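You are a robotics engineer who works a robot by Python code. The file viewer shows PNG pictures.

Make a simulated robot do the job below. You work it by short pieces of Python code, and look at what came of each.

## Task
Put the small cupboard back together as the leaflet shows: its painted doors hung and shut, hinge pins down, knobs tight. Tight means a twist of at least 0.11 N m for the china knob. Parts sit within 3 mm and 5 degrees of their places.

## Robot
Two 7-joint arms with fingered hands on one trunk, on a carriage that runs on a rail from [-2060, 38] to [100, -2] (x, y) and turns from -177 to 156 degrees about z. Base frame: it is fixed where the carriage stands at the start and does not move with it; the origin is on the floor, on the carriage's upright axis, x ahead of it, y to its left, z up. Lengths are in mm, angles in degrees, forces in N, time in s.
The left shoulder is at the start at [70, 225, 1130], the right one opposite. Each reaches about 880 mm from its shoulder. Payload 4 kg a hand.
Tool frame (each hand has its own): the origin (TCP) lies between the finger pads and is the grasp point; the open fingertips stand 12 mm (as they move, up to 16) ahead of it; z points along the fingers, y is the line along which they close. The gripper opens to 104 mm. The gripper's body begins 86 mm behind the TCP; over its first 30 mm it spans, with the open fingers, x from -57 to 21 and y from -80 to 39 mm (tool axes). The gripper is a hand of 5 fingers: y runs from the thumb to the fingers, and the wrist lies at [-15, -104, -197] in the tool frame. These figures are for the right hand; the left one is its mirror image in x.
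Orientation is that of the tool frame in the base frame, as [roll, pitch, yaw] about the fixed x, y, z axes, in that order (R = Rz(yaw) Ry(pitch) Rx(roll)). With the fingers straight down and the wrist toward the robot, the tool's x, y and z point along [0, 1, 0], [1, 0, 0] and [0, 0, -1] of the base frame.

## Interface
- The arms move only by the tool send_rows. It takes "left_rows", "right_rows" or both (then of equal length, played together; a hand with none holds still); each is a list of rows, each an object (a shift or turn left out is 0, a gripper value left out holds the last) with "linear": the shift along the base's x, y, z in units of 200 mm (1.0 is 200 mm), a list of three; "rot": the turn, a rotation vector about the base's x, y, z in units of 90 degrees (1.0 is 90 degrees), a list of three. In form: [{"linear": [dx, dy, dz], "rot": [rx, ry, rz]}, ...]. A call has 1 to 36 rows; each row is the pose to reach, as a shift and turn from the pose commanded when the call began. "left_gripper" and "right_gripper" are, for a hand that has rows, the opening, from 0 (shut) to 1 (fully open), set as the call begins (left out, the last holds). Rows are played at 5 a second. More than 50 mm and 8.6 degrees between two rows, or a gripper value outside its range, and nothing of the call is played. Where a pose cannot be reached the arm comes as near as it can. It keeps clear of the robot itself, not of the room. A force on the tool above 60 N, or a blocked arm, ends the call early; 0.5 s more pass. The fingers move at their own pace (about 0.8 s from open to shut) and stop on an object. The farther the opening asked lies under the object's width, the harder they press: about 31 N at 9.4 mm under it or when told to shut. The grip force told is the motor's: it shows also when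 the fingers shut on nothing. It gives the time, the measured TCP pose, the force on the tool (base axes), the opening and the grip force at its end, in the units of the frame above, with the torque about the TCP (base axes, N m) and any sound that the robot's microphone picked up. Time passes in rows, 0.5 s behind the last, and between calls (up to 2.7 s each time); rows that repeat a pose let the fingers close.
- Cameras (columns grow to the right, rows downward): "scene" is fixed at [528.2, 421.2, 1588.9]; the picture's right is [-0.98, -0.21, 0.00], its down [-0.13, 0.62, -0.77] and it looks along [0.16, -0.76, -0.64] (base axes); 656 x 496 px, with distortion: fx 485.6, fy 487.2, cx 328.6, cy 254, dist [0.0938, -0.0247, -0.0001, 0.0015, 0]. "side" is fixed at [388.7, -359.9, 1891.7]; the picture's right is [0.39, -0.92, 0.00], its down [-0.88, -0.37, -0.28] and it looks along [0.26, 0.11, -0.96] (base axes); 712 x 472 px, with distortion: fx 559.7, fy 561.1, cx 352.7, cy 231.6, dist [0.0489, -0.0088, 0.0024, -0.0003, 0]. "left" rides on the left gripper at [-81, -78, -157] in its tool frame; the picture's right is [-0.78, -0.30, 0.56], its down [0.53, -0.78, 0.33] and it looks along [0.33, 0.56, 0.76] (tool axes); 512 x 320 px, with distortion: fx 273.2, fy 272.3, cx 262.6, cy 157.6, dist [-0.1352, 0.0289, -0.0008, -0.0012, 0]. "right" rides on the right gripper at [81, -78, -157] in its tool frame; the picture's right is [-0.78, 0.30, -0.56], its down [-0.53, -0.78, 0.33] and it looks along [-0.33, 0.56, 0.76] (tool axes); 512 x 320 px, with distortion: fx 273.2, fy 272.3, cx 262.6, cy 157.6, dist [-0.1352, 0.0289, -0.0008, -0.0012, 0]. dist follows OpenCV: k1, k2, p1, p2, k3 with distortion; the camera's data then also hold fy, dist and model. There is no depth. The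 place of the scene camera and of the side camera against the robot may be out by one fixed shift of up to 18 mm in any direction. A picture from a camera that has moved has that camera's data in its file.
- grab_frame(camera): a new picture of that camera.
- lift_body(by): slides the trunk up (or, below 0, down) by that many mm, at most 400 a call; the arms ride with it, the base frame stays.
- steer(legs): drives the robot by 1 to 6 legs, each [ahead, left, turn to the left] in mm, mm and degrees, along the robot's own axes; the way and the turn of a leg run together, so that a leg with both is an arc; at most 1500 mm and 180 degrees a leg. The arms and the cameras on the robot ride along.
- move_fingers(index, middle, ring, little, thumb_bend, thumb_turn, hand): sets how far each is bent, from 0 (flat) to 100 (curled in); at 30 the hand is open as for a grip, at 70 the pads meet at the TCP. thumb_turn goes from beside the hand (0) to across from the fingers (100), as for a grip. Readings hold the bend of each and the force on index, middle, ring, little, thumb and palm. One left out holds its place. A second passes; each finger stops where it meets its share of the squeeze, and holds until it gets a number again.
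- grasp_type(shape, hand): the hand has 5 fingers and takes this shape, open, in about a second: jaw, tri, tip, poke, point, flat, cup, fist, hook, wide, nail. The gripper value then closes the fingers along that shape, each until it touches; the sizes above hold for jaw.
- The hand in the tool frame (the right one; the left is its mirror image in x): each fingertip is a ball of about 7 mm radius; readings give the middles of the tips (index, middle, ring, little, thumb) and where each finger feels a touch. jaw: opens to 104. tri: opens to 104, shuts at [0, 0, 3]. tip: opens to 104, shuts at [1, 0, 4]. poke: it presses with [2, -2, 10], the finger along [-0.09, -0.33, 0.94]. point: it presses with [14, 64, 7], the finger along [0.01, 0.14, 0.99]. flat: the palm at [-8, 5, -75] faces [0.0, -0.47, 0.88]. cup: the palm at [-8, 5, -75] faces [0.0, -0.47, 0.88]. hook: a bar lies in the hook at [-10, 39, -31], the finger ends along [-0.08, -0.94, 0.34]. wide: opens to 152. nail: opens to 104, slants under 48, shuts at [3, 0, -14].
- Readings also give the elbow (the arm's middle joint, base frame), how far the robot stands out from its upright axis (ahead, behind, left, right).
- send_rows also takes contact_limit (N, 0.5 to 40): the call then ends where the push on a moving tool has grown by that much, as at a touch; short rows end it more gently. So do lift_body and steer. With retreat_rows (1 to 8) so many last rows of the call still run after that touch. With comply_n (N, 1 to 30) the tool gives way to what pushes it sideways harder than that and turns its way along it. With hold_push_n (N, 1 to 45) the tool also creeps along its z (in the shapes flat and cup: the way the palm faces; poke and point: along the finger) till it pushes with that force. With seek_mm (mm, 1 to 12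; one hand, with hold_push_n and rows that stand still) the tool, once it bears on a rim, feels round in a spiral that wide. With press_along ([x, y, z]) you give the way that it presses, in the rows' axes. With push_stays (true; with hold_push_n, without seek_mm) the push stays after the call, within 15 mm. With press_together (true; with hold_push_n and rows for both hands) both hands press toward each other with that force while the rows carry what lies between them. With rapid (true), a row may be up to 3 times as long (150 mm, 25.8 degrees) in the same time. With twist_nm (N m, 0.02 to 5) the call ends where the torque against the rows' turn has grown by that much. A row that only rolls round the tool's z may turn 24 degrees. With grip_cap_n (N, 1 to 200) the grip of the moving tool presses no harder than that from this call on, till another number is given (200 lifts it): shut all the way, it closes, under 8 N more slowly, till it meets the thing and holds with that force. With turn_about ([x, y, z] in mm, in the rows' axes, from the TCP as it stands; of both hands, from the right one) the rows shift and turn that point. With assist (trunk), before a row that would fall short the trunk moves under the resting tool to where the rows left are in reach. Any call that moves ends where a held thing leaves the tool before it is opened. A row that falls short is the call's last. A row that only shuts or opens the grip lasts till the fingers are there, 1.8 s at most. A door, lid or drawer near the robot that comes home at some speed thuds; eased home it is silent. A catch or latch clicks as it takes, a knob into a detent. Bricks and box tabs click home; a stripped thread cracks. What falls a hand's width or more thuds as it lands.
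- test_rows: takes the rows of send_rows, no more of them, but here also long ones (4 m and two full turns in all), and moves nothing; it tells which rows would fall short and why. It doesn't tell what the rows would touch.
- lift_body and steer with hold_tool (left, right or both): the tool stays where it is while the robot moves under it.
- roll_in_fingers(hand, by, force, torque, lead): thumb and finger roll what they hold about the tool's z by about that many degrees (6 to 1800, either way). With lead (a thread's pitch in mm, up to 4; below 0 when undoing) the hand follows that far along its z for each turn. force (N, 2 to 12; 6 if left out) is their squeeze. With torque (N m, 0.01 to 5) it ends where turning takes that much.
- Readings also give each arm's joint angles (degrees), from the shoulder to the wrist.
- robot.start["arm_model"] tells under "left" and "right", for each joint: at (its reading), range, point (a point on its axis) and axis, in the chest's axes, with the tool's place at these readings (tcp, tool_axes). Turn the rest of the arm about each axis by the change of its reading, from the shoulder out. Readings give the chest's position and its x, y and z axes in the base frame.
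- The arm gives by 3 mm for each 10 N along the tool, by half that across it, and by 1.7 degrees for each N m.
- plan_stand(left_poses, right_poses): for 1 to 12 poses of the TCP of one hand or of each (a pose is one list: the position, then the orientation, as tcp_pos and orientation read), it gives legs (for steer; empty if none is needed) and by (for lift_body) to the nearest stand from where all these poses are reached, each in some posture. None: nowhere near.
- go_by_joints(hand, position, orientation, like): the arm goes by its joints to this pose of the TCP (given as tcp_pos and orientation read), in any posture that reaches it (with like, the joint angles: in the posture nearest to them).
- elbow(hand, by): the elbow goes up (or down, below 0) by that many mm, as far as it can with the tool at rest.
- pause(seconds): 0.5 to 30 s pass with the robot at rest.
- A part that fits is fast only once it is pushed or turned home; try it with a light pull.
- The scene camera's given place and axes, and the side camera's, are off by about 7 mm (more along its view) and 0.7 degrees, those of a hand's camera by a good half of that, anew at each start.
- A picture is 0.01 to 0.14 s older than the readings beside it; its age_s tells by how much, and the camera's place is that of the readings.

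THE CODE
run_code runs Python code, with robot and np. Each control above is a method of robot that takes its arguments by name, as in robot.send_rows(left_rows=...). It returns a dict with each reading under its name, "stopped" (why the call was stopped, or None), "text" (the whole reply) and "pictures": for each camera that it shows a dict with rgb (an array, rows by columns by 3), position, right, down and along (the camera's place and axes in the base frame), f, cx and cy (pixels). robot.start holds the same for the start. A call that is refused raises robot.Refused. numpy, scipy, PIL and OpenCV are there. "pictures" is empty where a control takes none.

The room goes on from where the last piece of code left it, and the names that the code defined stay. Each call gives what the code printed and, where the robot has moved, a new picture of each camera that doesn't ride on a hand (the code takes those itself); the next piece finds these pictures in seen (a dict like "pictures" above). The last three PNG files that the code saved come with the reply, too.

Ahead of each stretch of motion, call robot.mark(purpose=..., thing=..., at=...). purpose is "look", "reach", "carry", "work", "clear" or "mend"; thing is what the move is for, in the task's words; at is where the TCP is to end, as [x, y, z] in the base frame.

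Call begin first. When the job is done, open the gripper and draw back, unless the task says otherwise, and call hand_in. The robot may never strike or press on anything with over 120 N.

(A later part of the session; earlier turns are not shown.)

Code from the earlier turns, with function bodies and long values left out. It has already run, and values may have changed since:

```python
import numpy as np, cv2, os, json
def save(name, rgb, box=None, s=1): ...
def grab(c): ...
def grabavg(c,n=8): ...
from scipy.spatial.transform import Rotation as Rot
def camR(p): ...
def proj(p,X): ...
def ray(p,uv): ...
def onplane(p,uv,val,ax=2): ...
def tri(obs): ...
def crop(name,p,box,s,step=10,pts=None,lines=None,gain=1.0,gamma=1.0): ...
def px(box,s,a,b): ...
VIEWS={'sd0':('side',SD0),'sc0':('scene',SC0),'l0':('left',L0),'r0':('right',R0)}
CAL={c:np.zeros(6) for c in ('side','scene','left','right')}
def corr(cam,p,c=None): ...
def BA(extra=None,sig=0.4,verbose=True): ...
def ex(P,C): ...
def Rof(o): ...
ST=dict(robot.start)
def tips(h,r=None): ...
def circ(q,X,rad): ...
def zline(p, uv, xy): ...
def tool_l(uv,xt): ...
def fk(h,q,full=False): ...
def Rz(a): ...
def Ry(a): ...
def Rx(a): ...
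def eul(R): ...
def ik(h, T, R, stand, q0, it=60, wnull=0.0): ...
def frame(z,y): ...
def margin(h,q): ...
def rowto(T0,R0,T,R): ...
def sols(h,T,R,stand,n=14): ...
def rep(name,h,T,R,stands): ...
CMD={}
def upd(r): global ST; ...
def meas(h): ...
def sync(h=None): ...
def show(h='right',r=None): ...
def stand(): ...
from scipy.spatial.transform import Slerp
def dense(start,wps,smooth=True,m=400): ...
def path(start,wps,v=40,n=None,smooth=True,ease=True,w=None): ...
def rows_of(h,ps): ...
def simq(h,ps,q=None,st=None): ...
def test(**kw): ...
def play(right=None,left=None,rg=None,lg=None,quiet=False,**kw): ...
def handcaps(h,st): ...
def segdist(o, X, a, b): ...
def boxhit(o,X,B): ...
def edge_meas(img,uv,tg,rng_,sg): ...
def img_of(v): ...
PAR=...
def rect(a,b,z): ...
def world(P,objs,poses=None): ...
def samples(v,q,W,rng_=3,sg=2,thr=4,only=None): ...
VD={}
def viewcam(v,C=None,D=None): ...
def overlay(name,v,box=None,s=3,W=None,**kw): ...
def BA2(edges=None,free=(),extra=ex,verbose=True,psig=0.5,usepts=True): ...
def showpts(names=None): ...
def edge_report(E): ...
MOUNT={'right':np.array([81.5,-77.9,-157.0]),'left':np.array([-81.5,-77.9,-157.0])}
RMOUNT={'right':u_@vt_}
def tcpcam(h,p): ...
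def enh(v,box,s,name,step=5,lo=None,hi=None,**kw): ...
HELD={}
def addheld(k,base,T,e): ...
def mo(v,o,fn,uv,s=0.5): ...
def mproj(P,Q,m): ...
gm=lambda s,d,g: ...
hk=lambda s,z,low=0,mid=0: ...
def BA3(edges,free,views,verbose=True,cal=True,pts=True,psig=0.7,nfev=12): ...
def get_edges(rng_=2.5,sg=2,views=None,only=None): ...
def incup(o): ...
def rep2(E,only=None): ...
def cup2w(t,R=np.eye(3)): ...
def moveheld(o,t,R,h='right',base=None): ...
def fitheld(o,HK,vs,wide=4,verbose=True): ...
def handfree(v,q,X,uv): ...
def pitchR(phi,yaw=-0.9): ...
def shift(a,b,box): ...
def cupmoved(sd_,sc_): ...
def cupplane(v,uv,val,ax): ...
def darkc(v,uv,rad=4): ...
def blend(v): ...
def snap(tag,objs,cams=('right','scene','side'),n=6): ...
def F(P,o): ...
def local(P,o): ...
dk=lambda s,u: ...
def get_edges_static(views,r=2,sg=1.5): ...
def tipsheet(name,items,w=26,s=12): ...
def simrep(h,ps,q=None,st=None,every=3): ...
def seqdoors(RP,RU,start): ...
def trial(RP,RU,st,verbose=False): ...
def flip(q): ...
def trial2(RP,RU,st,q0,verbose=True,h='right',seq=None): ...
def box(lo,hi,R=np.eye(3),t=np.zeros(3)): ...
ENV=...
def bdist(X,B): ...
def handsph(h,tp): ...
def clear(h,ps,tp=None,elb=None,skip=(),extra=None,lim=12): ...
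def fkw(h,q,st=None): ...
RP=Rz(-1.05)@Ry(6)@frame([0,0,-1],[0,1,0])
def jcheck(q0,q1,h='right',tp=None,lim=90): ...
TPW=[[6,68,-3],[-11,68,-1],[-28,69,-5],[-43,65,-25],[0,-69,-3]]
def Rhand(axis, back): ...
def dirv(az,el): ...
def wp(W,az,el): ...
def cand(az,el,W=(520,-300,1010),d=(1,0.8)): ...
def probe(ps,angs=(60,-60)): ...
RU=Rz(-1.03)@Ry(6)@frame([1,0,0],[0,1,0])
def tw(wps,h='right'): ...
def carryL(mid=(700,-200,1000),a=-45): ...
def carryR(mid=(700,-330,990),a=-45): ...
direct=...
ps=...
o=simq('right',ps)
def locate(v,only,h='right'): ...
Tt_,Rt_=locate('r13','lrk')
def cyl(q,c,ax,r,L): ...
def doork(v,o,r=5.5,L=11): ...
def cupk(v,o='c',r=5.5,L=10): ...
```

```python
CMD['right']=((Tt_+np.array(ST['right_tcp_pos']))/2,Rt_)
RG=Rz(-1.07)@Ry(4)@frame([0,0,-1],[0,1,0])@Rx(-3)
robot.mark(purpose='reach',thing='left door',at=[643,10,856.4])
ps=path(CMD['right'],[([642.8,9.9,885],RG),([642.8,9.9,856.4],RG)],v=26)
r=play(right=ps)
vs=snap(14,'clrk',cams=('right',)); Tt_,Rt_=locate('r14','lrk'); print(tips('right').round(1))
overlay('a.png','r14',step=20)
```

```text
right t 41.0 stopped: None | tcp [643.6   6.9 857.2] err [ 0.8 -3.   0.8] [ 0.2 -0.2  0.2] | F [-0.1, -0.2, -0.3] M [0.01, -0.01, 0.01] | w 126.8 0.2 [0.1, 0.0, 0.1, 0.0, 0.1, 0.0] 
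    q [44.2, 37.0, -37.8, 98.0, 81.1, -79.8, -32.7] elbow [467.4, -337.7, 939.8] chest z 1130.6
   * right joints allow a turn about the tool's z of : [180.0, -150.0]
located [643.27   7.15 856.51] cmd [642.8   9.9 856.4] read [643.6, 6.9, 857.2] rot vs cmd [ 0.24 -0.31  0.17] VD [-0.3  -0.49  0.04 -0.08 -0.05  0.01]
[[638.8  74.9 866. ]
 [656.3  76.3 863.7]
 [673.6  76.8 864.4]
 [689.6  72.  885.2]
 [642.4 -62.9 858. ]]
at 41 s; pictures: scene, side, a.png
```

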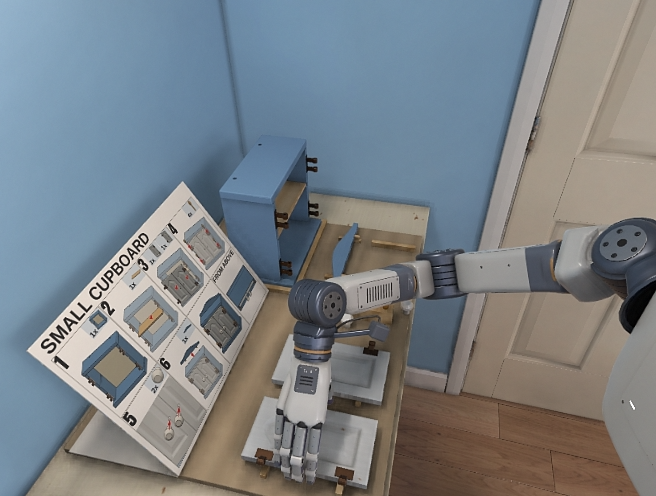

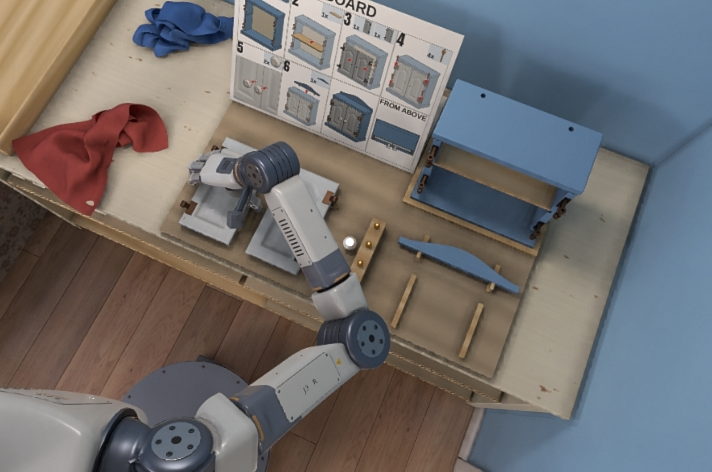

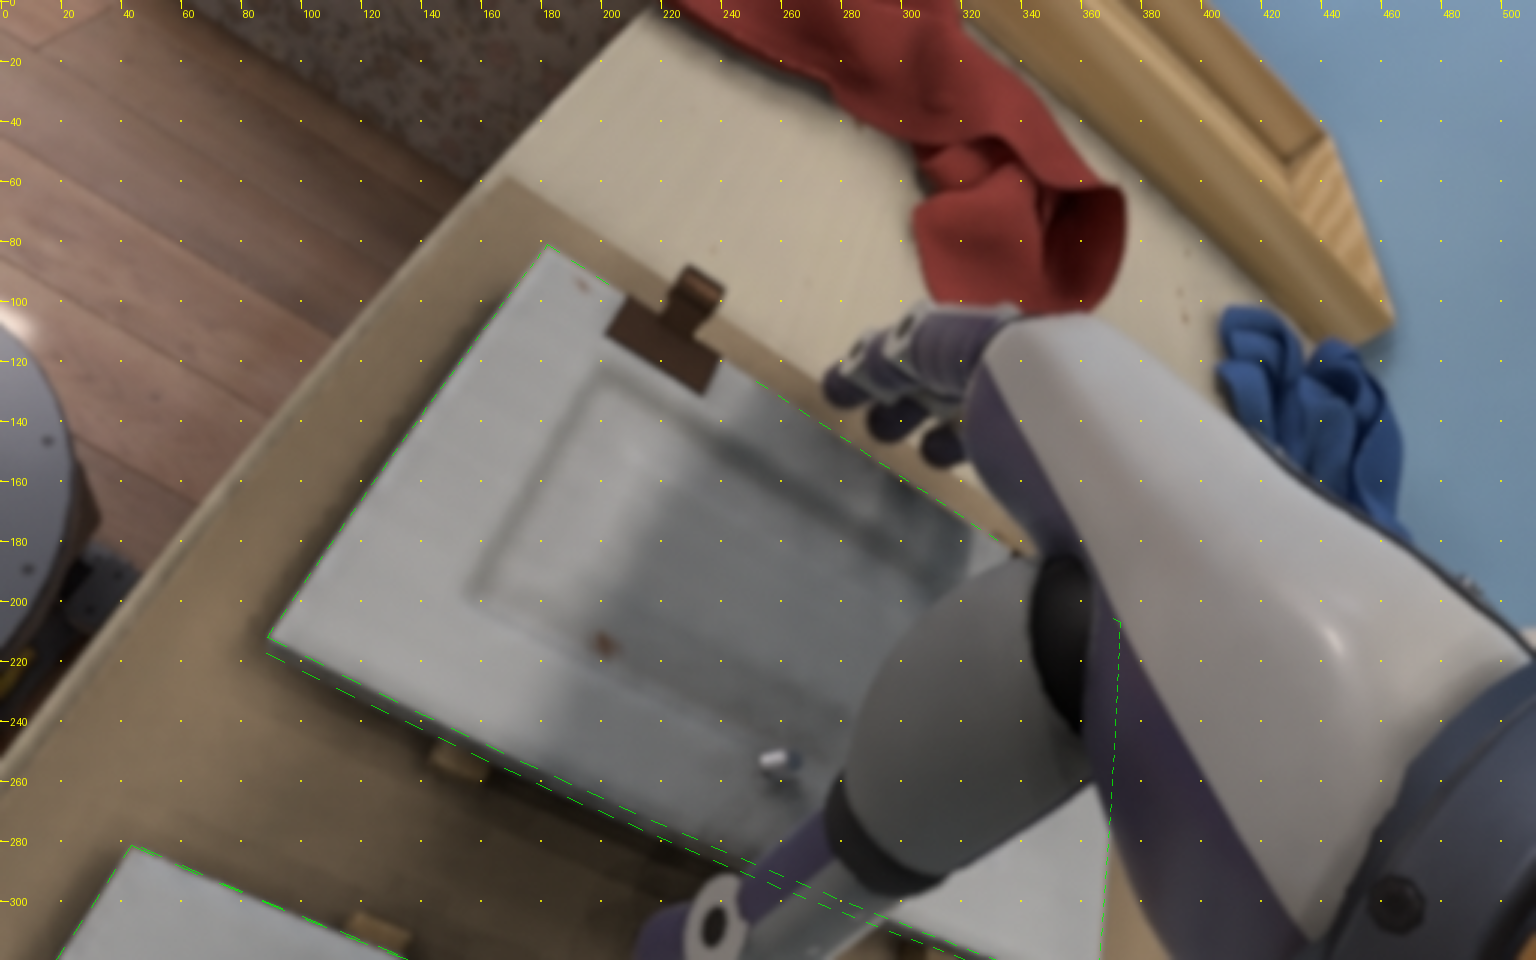

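```python
CMD['right']=(np.array([643.4,7.0,856.9]),Rt_)
robot.mark(purpose='reach',thing='left door',at=[643,10,855.3])
G=(np.array([642.8,10.0,855.3]),RG)
r=play(right=[G],quiet=False)
r=play(right=[G],rg=0.6,grip_cap_n=14)
print(tips('right').round(1),r['right_bend'])
vs=snap(15,'clrk',cams=('right',)); overlay('a.png','r15',step=20)
```

```text
right t 41.5 stopped: None | tcp [643.4  10.  855.6] err [0.6 0.  0.3] [0.  0.3 0.1] | F [-0.3, 0.1, 0.7] M [0.0, 0.0, -0.02] | w 126.8 0.1 [0.0, 0.1, 0.0, 0.0, 0.0, 0.1] 
    q [44.4, 36.4, -38.1, 97.6, 81.0, -79.9, -32.3] elbow [474.5, -336.8, 941.4] chest z 1130.6
   * right joints allow a turn about the tool's z of : [180.0, -150.0]
right t 42.9 stopped: None | tcp [643.9  11.3 855.8] err [1.1 1.3 0.5] [-0.2  0.2 -0. ] | F [0.6, 0.7, 1.2] M [-0.17, 0.0, -0.04] | w 107.1 13.7 [7.8, 3.5, 3.1, 0.0, 14.9, 0.1] 
    q [44.6, 36.4, -38.2, 97.6, 80.9, -80.1, -32.2] elbow [473.0, -331.7, 940.7] chest z 1130.6
   * left_mean force : [0.0, 0.13, 0.06]
   * right_mean force : [0.15, -0.56, 0.87]
   * right_touch : [[6.0, 55.2, -2.4], [-10.5, 53.5, 3.6], [-27.5, 53.8, -1.8], None, [0.4, -52.8, -6.1]]
   * right joints allow a turn about the tool's z of : [180.0, -150.0]
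[[639.6  71.  857. ]
 [655.7  71.  854.6]
 [671.9  69.2 856.6]
 [689.6  63.6 872.9]
 [642.1 -49.1 851.4]] [31.0, 30.0, 30.0, 34.0, 34.0, 97.0]
at 43 s; pictures: scene, side, a.png
```

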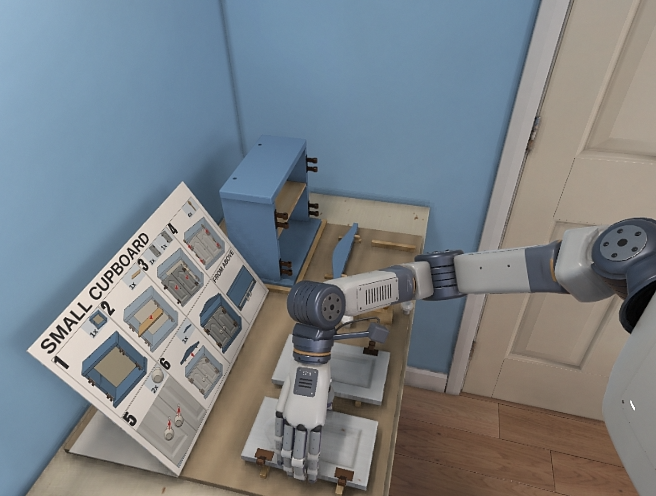

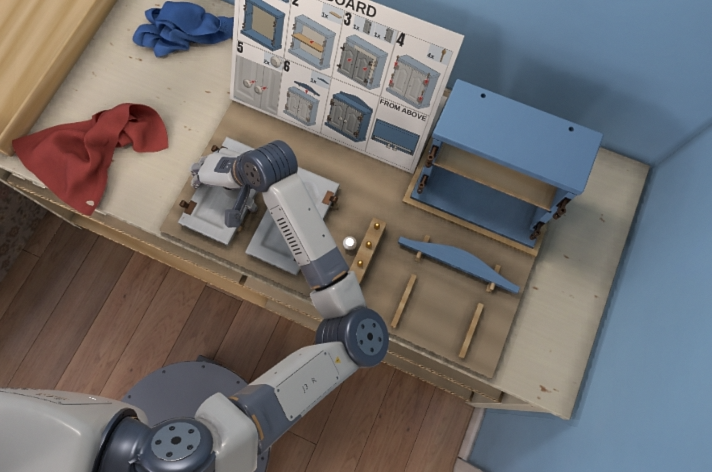

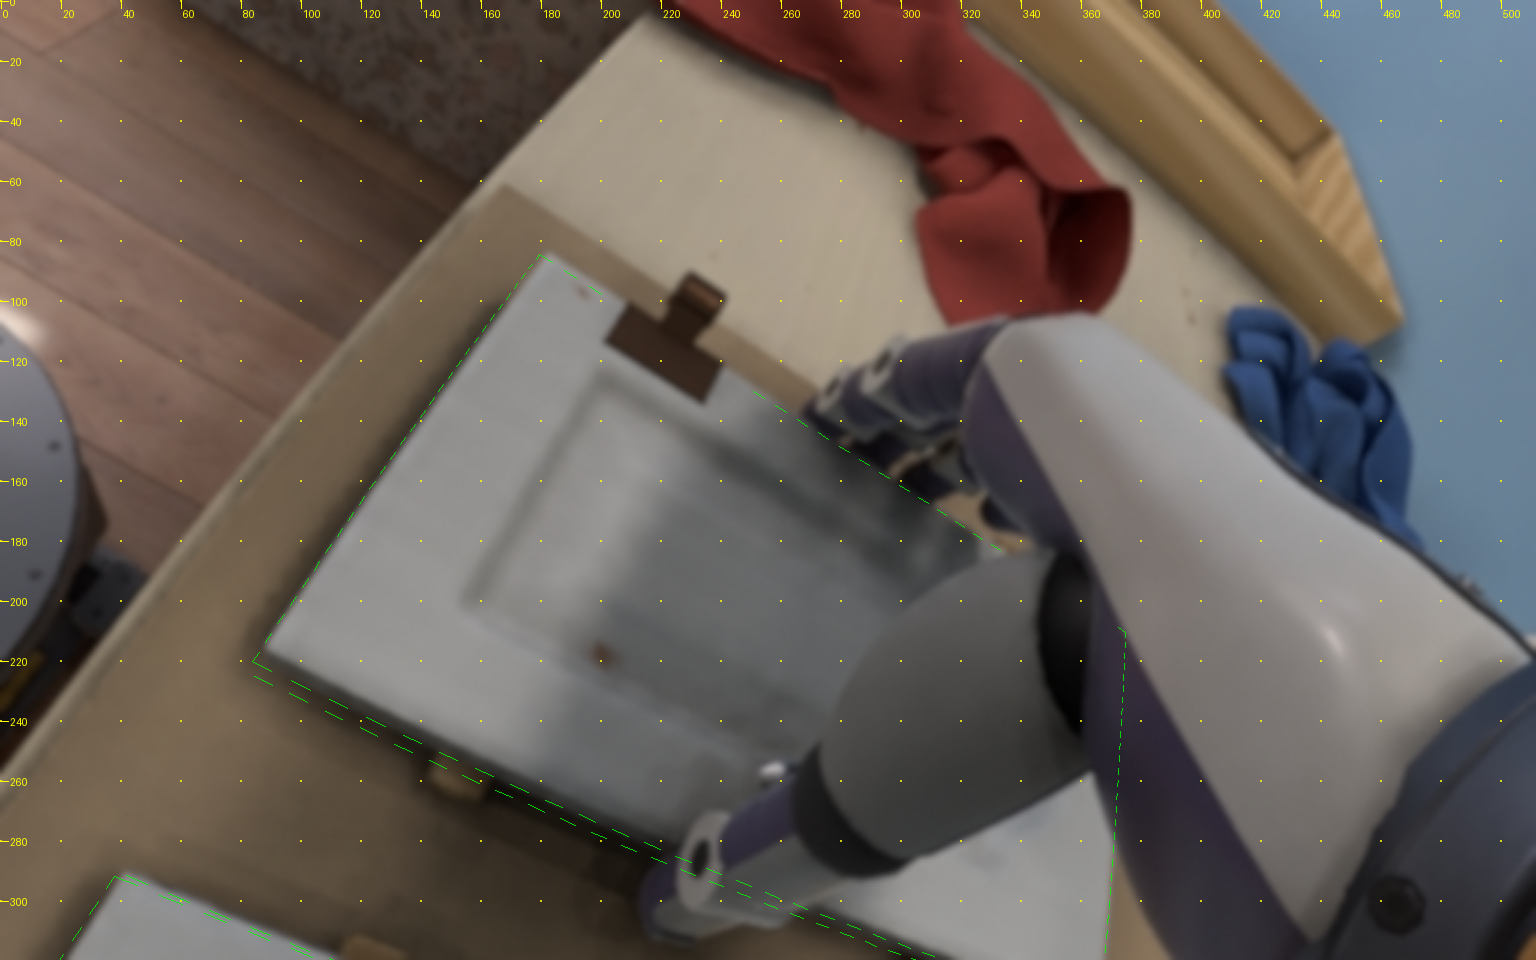

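```python
RUP=Ry(-90)
def doorpose(side,du=0,dv=0,dw=0,open_=0):
    s=1 if side=='l' else -1
    ax=np.array([PAR['hu'],s*PAR['hv'],0]); R=Rz(-s*open_)
    t=ax+R@np.array([PAR['dkz'],-s*PAR['dkv'],0])+[du,dv,101.0+dw]
    return t,R@RUP
def inhand(o,pose):
    R,t=F(PAR,o); T0,R0=pose; return R0.T@(t-T0),R0.T@R
def tcpfor(ih,t,R):
    tw_,Rw=cup2w(t,R); Rt=Rw@ih[1].T; return tw_-Rt@ih[0],Rt
def doorpts(ih,s=1):
    P=[[x,y,z] for x in np.linspace(-100,100,9) for y in(-54,-27,0,27,54) for z in(0,-12)]+[[x,s*65,13] for x in(-69,-59,59,69)]
    return np.array(P,float)@ih[1].T+ih[0]
IH=inhand('l',(np.array([643.3,10.0,855.5]),RG))
A1=tcpfor(IH,*doorpose('l',-62,-3,42)); print(A1[0],eul(A1[1]))
mid=Slerp([0,1],Rot.from_matrix([RG,A1[1]]))
ps=path(CMD['right'],[([643.5,9,895],RG),([660,-70,975],mid(0.2).as_matrix()),([700,-230,1015],mid(0.6).as_matrix()),([730,-365,1000],mid(0.95).as_matrix()),A1],v=36,w=6.5)
o=simq('right',ps); print(len(ps),o[-1][0].round(),o[-1][2][3].round(),round(max(a[1] for a in o)),clear('right',ps[3:],extra=doorpts(IH),elb=[a[2][3] for a in o[3:]],lim=40,skip=('doorL',))); test(right=ps+[tcpfor(IH,*doorpose('l',-32,-3,0)),tcpfor(IH,*doorpose('l'))])
```

```text
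[ 741.91379343 -403.72080416  987.99773879] [177.0237172   85.99999966 178.99078836]
18 [ 146.  119. -140.   97.  145.  -36. -164.] [ 230. -517.  995.] 0 {'pins': (30.9, 'held', 11), 'h1hz1': (35.0, 'mid', 14), 'crest': (37.5, 'held', 14), 'h1hz2': (35.6, 'held', 14)}
every row is in reach
right fingertips at the last pose, as now bent (base frame): [[804.0, -341.0, 939.0], [806.0, -341.0, 956.0], [805.0, -342.0, 972.0], [788.0, -347.0, 990.0], [807.0, -462.0, 945.0]]
at 43 s; pictures: scene, side
```

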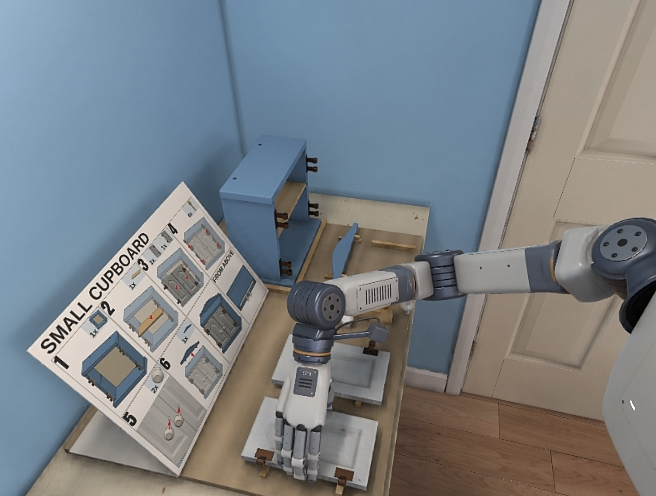

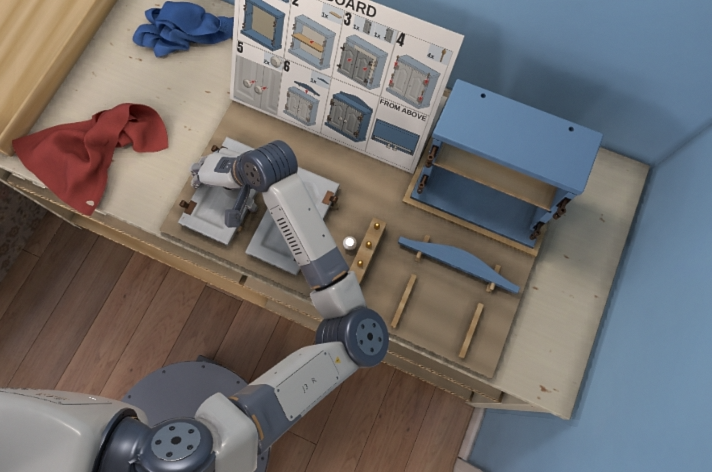

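```python
robot.mark(purpose='carry',thing='left door',at=list(tcpfor(IH,*doorpose('l'))[0]))
r=play(right=ps); print(r.get('right_touch'))
vs=snap(16,'cH'); HKH=addheld('H','l',*[(lambda a:a[0])(cup2w(*doorpose('l',-62,-3,42))),[0,0,0]])
# door poses are parametrised as small turns from upright
_F2=F
def F(P,o):
    if o in HELD and HELD[o] in 'lr' and o!='Y': return Rof([P[o+'_r'],P[o+'_p'],P[o+'_w']])@RUP,np.array([P[o+'_x'],P[o+'_y'],P[o+'_z']])
    return _F2(P,o)
PAR['H_w']=PAR['cyaw']
overlay('a.png','r16',step=20); overlay('b.png','sc16',(245,125,405,295),8,gamma=0.8); overlay('c.png','sd16',(385,100,585,300),6,gamma=0.8)
```

```text
right t 46.9 stopped: None | tcp [ 742.5 -401.7  988.1] err [0.6 2.  0.1] [0.2 0.2 0. ] | F [-0.9, -0.6, -1.7] M [0.0, 0.03, 0.01] | w 101.1 14.0 [6.9, 3.4, 3.0, 0.1, 13.0, 0.0] 
    q [-4.9, 39.7, 43.8, 97.5, 104.7, -61.2, -142.5] elbow [276.5, -425.7, 878.6] chest z 1131.3
   * right_touch : [[6.8, 54.5, -0.7], [-10.3, 54.5, 3.3], [-26.9, 54.4, -1.8], None, [0.1, -53.7, -6.0]]
   * right joints allow a turn about the tool's z of : [360.0, -260.0]
[[6.8, 54.5, -0.7], [-10.3, 54.5, 3.3], [-26.9, 54.4, -1.8], None, [0.1, -53.7, -6.0]]
at 47 s; pictures: scene, side, a.png, b.png, c.png
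```

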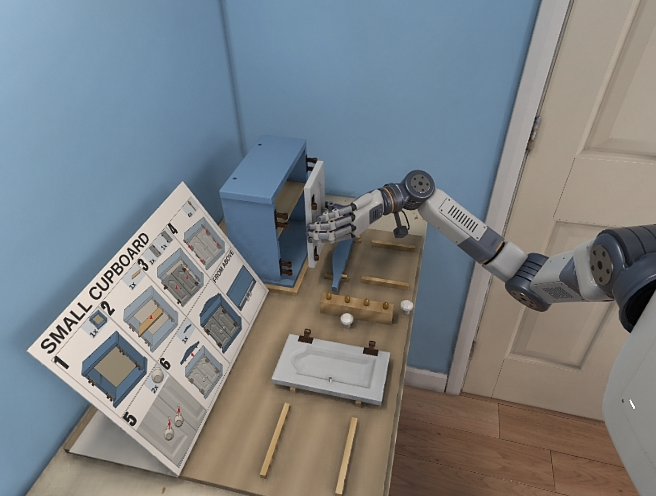

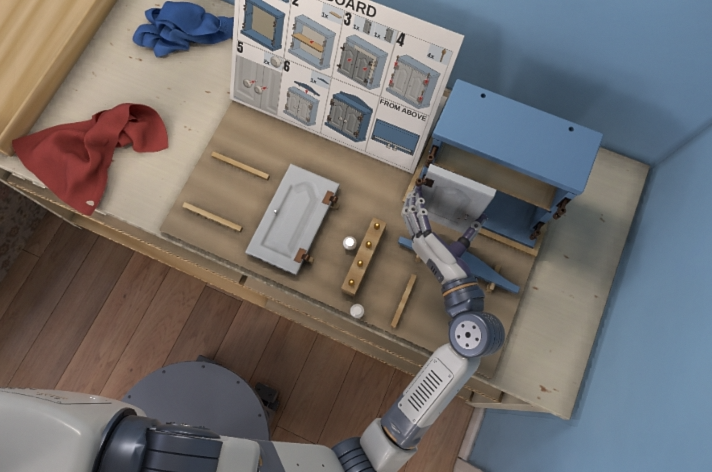

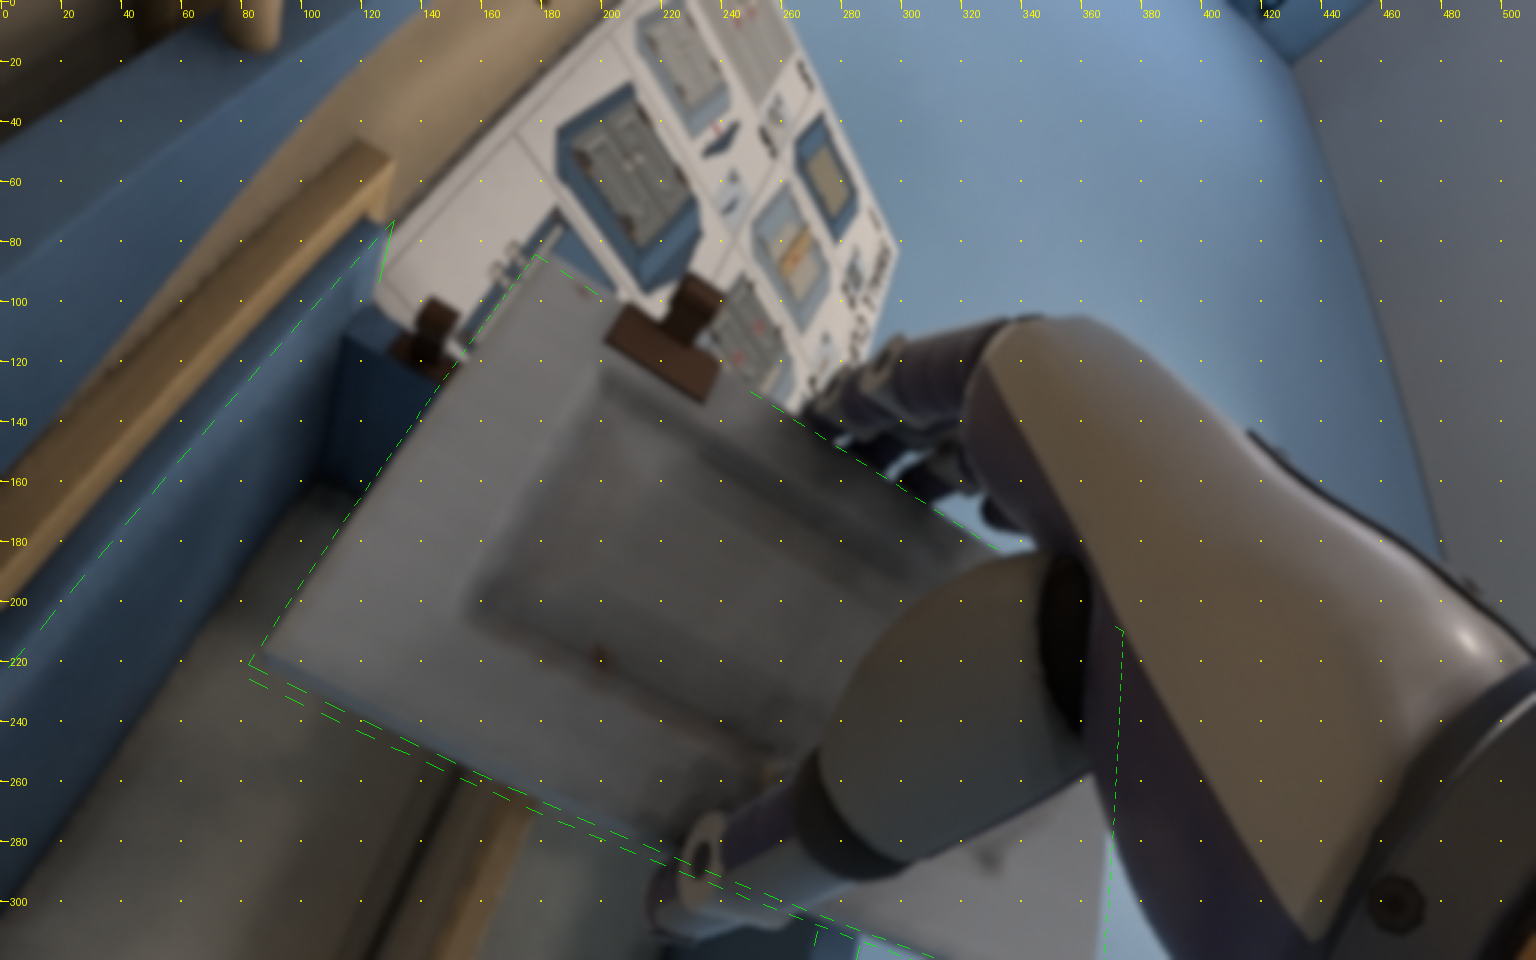

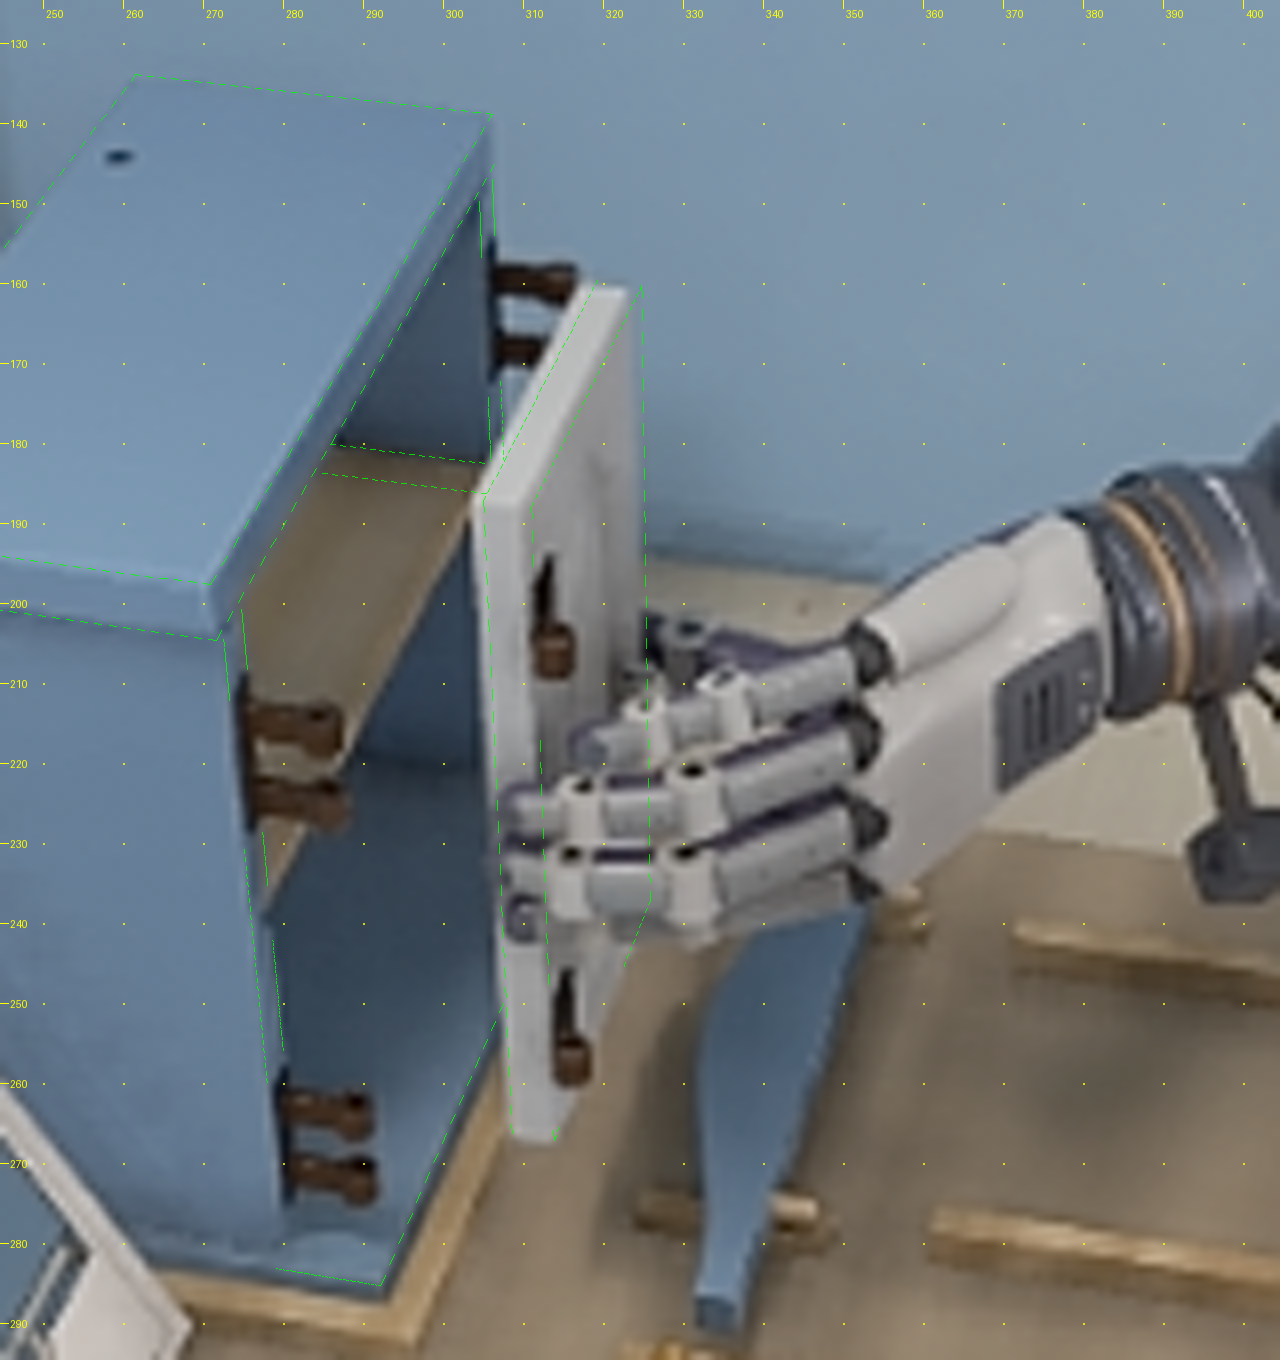

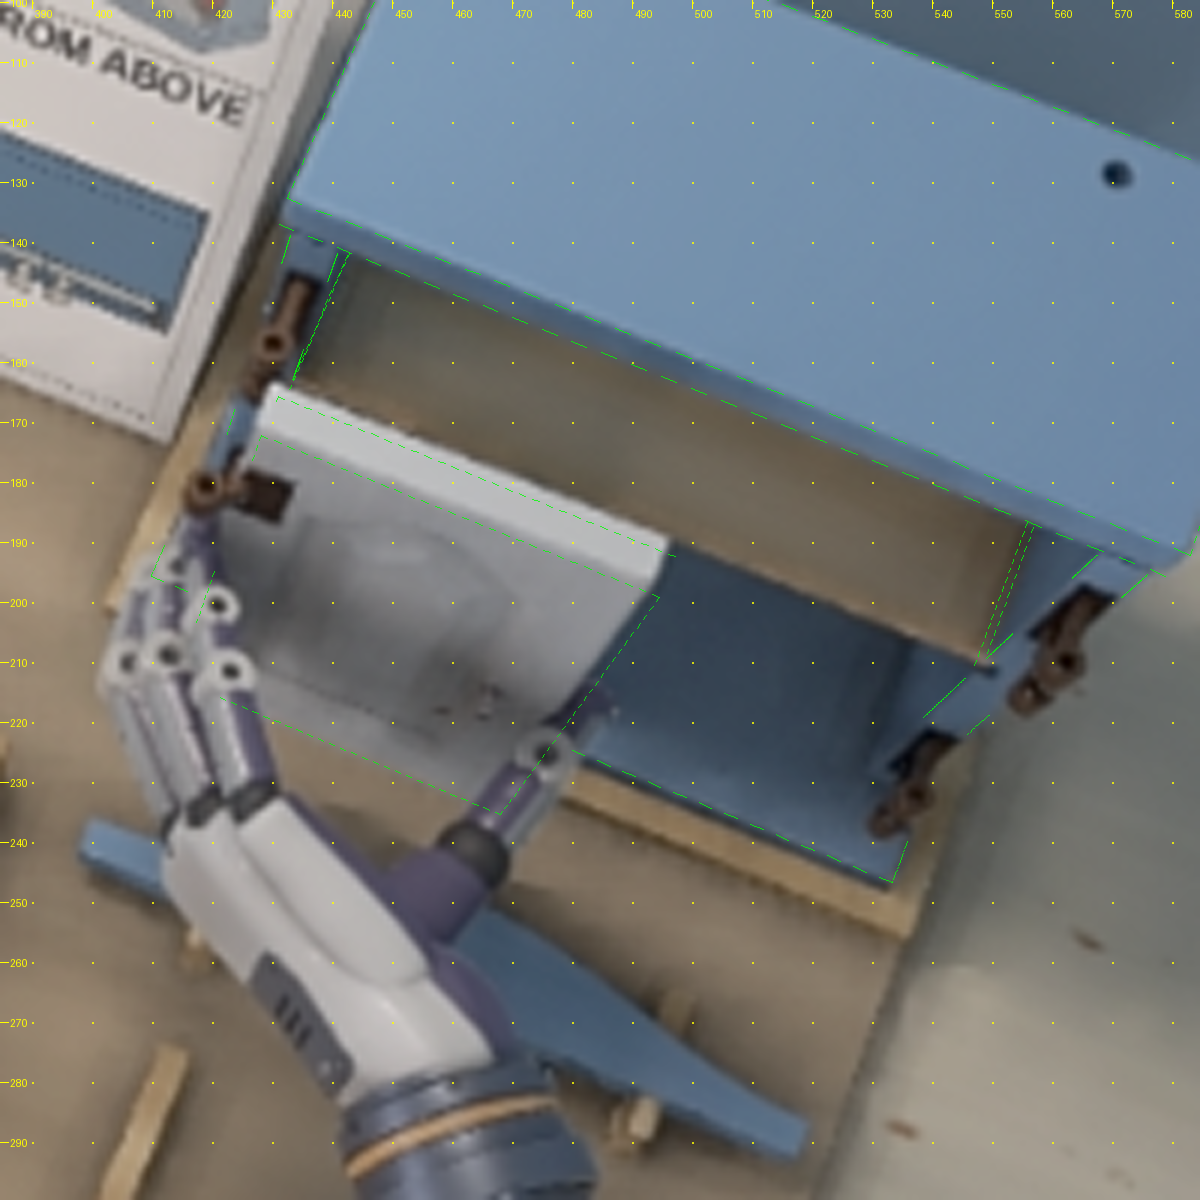

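```python
_local4=local
def local(P,o):
    S,B=_local4(P,o)
    if o in HELD and HELD[o] in 'lr' and o!='Y':
        s=1 if HELD[o]=='l' else -1; dh,dw,dt=P['dh'],P['dw'],P['dt']
        B=[B[0]]+[((x-15,s*54-(16 if s>0 else 0),0),(x+15,s*54+(0 if s>0 else 16),2.5)) for x in(-64,64)]+[((x-6,s*60-7,0),(x+6,s*60+7,14.5)) for x in(-64,64)]
    if o in 'cY':
        B=B+[((3,-108,107),(100,108,116))]
        S=[s for s in S if s[2]!=2]
    return S,B
def doorrep(o):
    t,R=incup(o); s=1 if HELD[o]=='l' else -1; out={}
    for n,u,z in(('upper','du1','hz1'),('lower','du2','hz2')):
        k=t+R@[PAR[u],s*PAR['dkv'],PAR['dkz']]; out[n]=k-[PAR['hu'],s*PAR['hv'],PAR[z]-16.5]; print(n,'knuckle off',out[n].round(2))
    print('centre',t.round(2),'turn',eul(R@RUP.T).round(2),'bottom w',[round((t+R@[-PAR['dh'],y,z])[2],2) for y in(s*54,-s*54) for z in(0,-12)],'back u',[round((t+R@[x,y,-12])[0],1) for x in(100,-100) for y in(s*54,-s*54)])
    return out
PAR['H_p']=1.0; PAR['H_x']+=1.5; PAR['H_y']+=1.5
mo('sd16','H',lambda P:(P['du1']+5,P['dkv'],P['dkz']),darkc('sd16',(418.7,180.7),2),0.3)
mo('sc16','H',dk(1,'du1'),(313.8,206),0.4); mo('sc16','H',dk(1,'du2'),(316,257.3),0.4); mo('r16','H',dk(1,'du2'),(233,98.5),0.7)
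t,R=fitheld('H',HKH,vs); doorrep('H')
print('ledge junction',cupplane('r16',(114,110.5),0,0),cupplane('r10',(37,243.3),0,0) if False else '',cupplane('r12',(271,311.5),0,0),cupplane('r12',(262,308),0,0))
enh('r16',(90,40,180,140),11,'a.png',lo=10,hi=150,lines=cupk('r16',r=5.25)+[proj(viewcam('r16'),[cup2w(p_)[0] for p_ in([0,107.7,30],[0,107.7,0],[0,121.4,0],[0,121.4,30])])])
overlay('b.png','r16',step=20,gamma=0.7); overlay('c.png','sd16',(395,140,515,250),10,gamma=0.8)
```

```text
r16 [ 0.2  -1.91  2.54  0.07 -0.09  0.36]
H_x=737.92(0.15) H_y=-400.61(0.20) H_z=999.68(0.19) H_r=0.05(0.11) H_p=1.03(0.08) H_w=-0.27(0.16)
pts>0.8px [(79, 'r16', (-0.7, 1.4))]
r16 [('H0', 10, -0.15, 0.59), ('H1', 22, 0.24, 0.29), ('H2', 47, -0.35, 0.87), ('H3', 9, 0.08, 0.23)]
sc16 [('H0', 13, -0.37, 0.13), ('H1', 11, 0.39, 0.27), ('H2', 5, -0.0, 0.22), ('H3', 12, -0.19, 0.56), ('H4', 7, 0.22, 0.04), ('H7', 12, 0.32, 0.24)]
sd16 [('H0', 17, -0.4, 0.12), ('H1', 15, -0.15, 0.16), ('H2', 10, -0.07, 0.16), ('H3', 4, -0.08, 0.22), ('H4', 15, 0.27, 0.07)]
upper knuckle off [-60.76  -0.03  43.33]
lower knuckle off [-63.05   0.05  43.46]
centre [-74.08  54.73 144.22] turn [0.05 1.03 0.77] bottom w [np.float64(44.26), np.float64(44.05), np.float64(44.16), np.float64(43.95)] back u [np.float64(-61.0), np.float64(-59.6), np.float64(-64.6), np.float64(-63.2)]
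ledge junction [  0.  107.2   2.6]  [   0.  -123.     2.8] [   0.  -109.2    2.7]
at 47 s; pictures: a.png, b.png, c.png
```

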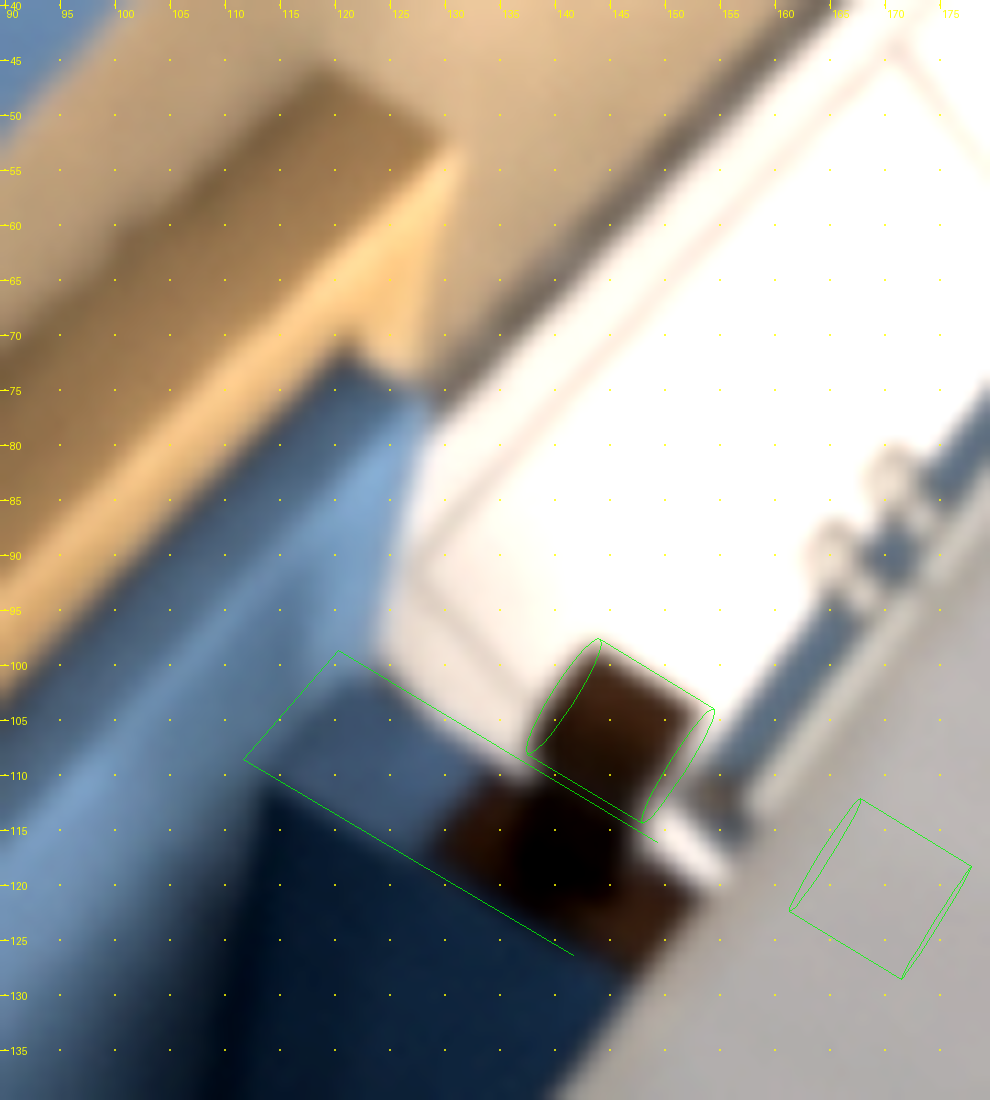

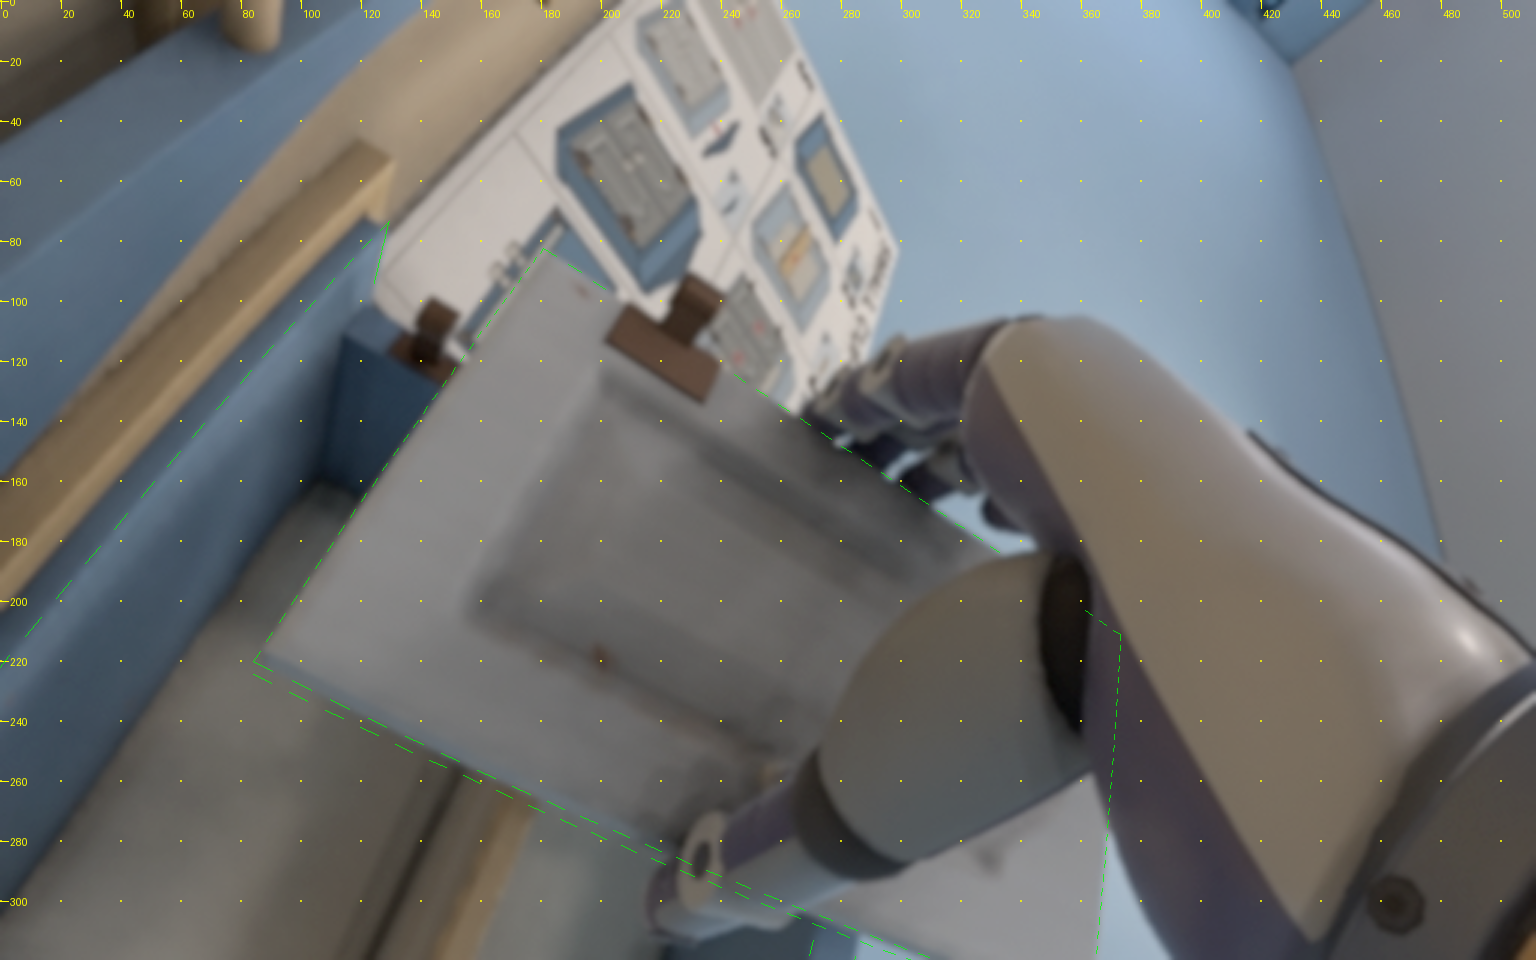

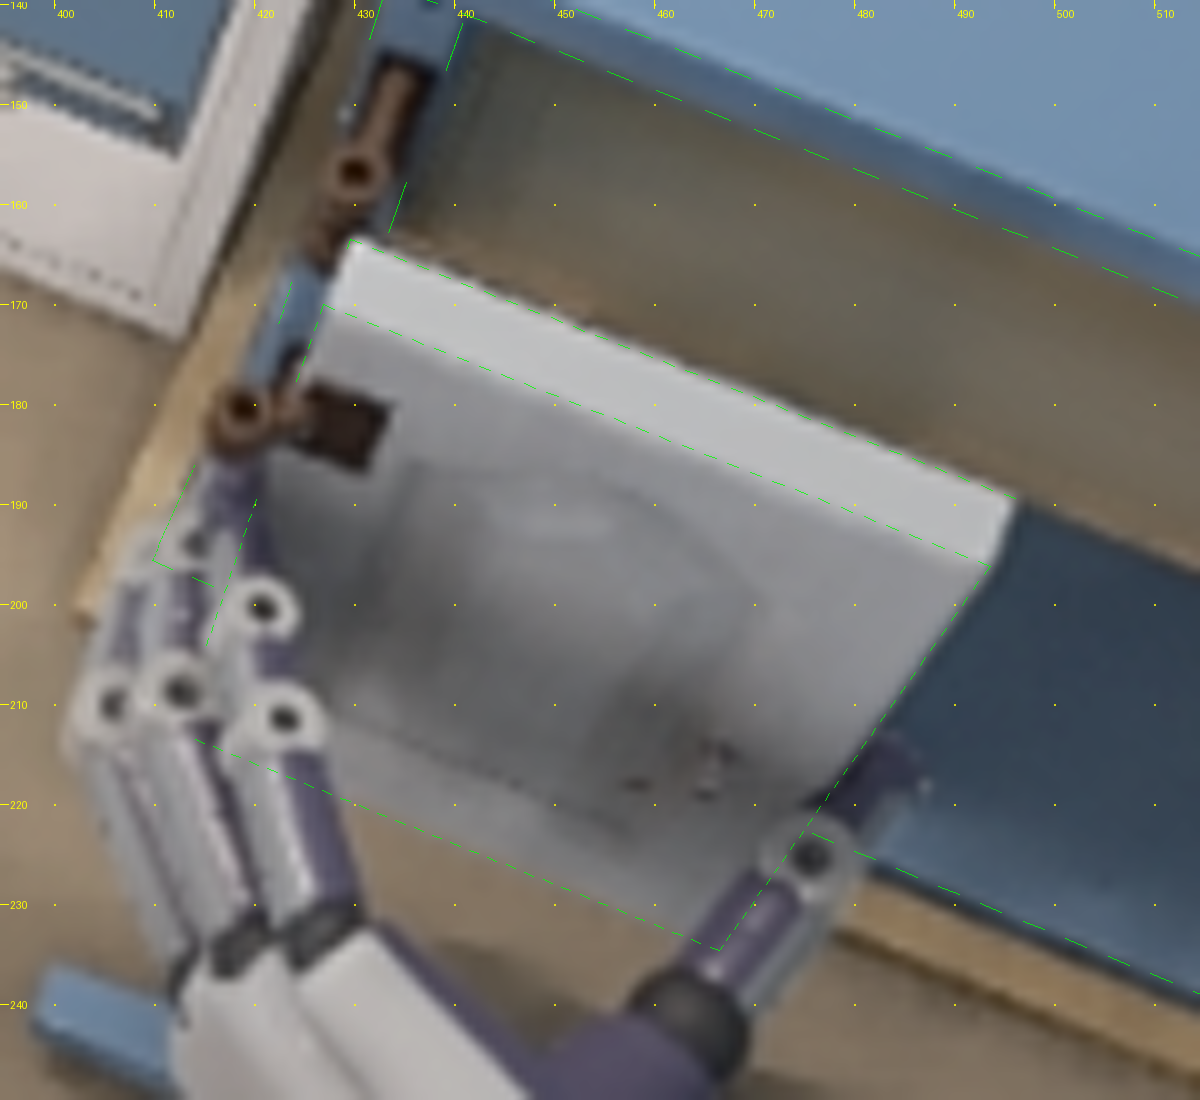

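```python
ENV['crest']=box((686,-580,835),(735,-340,861)); ENV['dow1']=box((668,-390,835),(735,-378,860)); ENV['dow2']=box((668,-541,835),(735,-528,860)); ENV.pop('doorL')
def ihfrom(o,h='right',w=0.5):
    T,R=meas(h); Tc,Rc_=CMD[h]
    return inhand(o,(w*T+(1-w)*Tc,Rot.from_matrix([R,Rc_]).mean().as_matrix()))
IH=ihfrom('H',w=0.7); print(IH[0])
B1=tcpfor(IH,*doorpose('l',-34,-2.5,8)); B2=tcpfor(IH,*doorpose('l',-13,-2.5,3.5))
ps=path(CMD['right'],[B1,B2],v=16); print(len(ps),clear('right',ps+[tcpfor(IH,*doorpose('l'))],elb=[np.array([290,-420,850.])]*(len(ps)+1),lim=25))
r=play(right=ps); print(r.get('right_touch'))
vs=snap(17,'cI'); td,Rd=cup2w(*doorpose('l',-13,-2.5,3.5)); HKI=addheld('I','l',td,eul(Rd@RUP.T))
enh('r17',(160,50,300,160),9,'a.png',lo=10,hi=200,lines=cupk('r17',r=5.25)+doork('r17','I',5.25,10)); overlay('b.png','sc17',(245,145,345,295),9,gamma=0.8); overlay('c.png','sd17',(400,120,520,230),10,gamma=0.8)
```

```text
[-11.26063238   1.91616363  -5.15719929]
7 {'bat2': (15.4, 'cam', 6), 'board': (8.5, 'cam', 7), 'h1hz1': (8.3, 'lit', 7), 'cup': (-2.5, 'th', 7), 'table': (22.5, 'cam', 7), 'h1hz2': (21.6, 'idx', 7)}
right t 48.7 stopped: None | tcp [ 790.3 -404.5  947.4] err [-0.3  1.4 -1. ] [-0.2 -0.1 -0. ] | F [-0.1, -0.2, -3.0] M [0.01, 0.02, 0.01] | w 100.6 13.6 [7.1, 3.5, 2.7, 0.1, 13.1, 0.0] 
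    q [2.9, 38.9, 36.2, 86.3, 104.4, -59.4, -151.8] elbow [307.3, -409.6, 875.2] chest z 1130.4
   * right_touch : [[7.0, 53.6, -0.9], [-10.3, 53.9, 3.6], [-27.7, 53.5, -0.7], None, [0.6, -52.9, -6.6]]
   * right joints allow a turn about the tool's z of : [360.0, -200.0]
[[7.0, 53.6, -0.9], [-10.3, 53.9, 3.6], [-27.7, 53.5, -0.7], None, [0.6, -52.9, -6.6]]
at 49 s; pictures: scene, side, a.png, b.png, c.png
```

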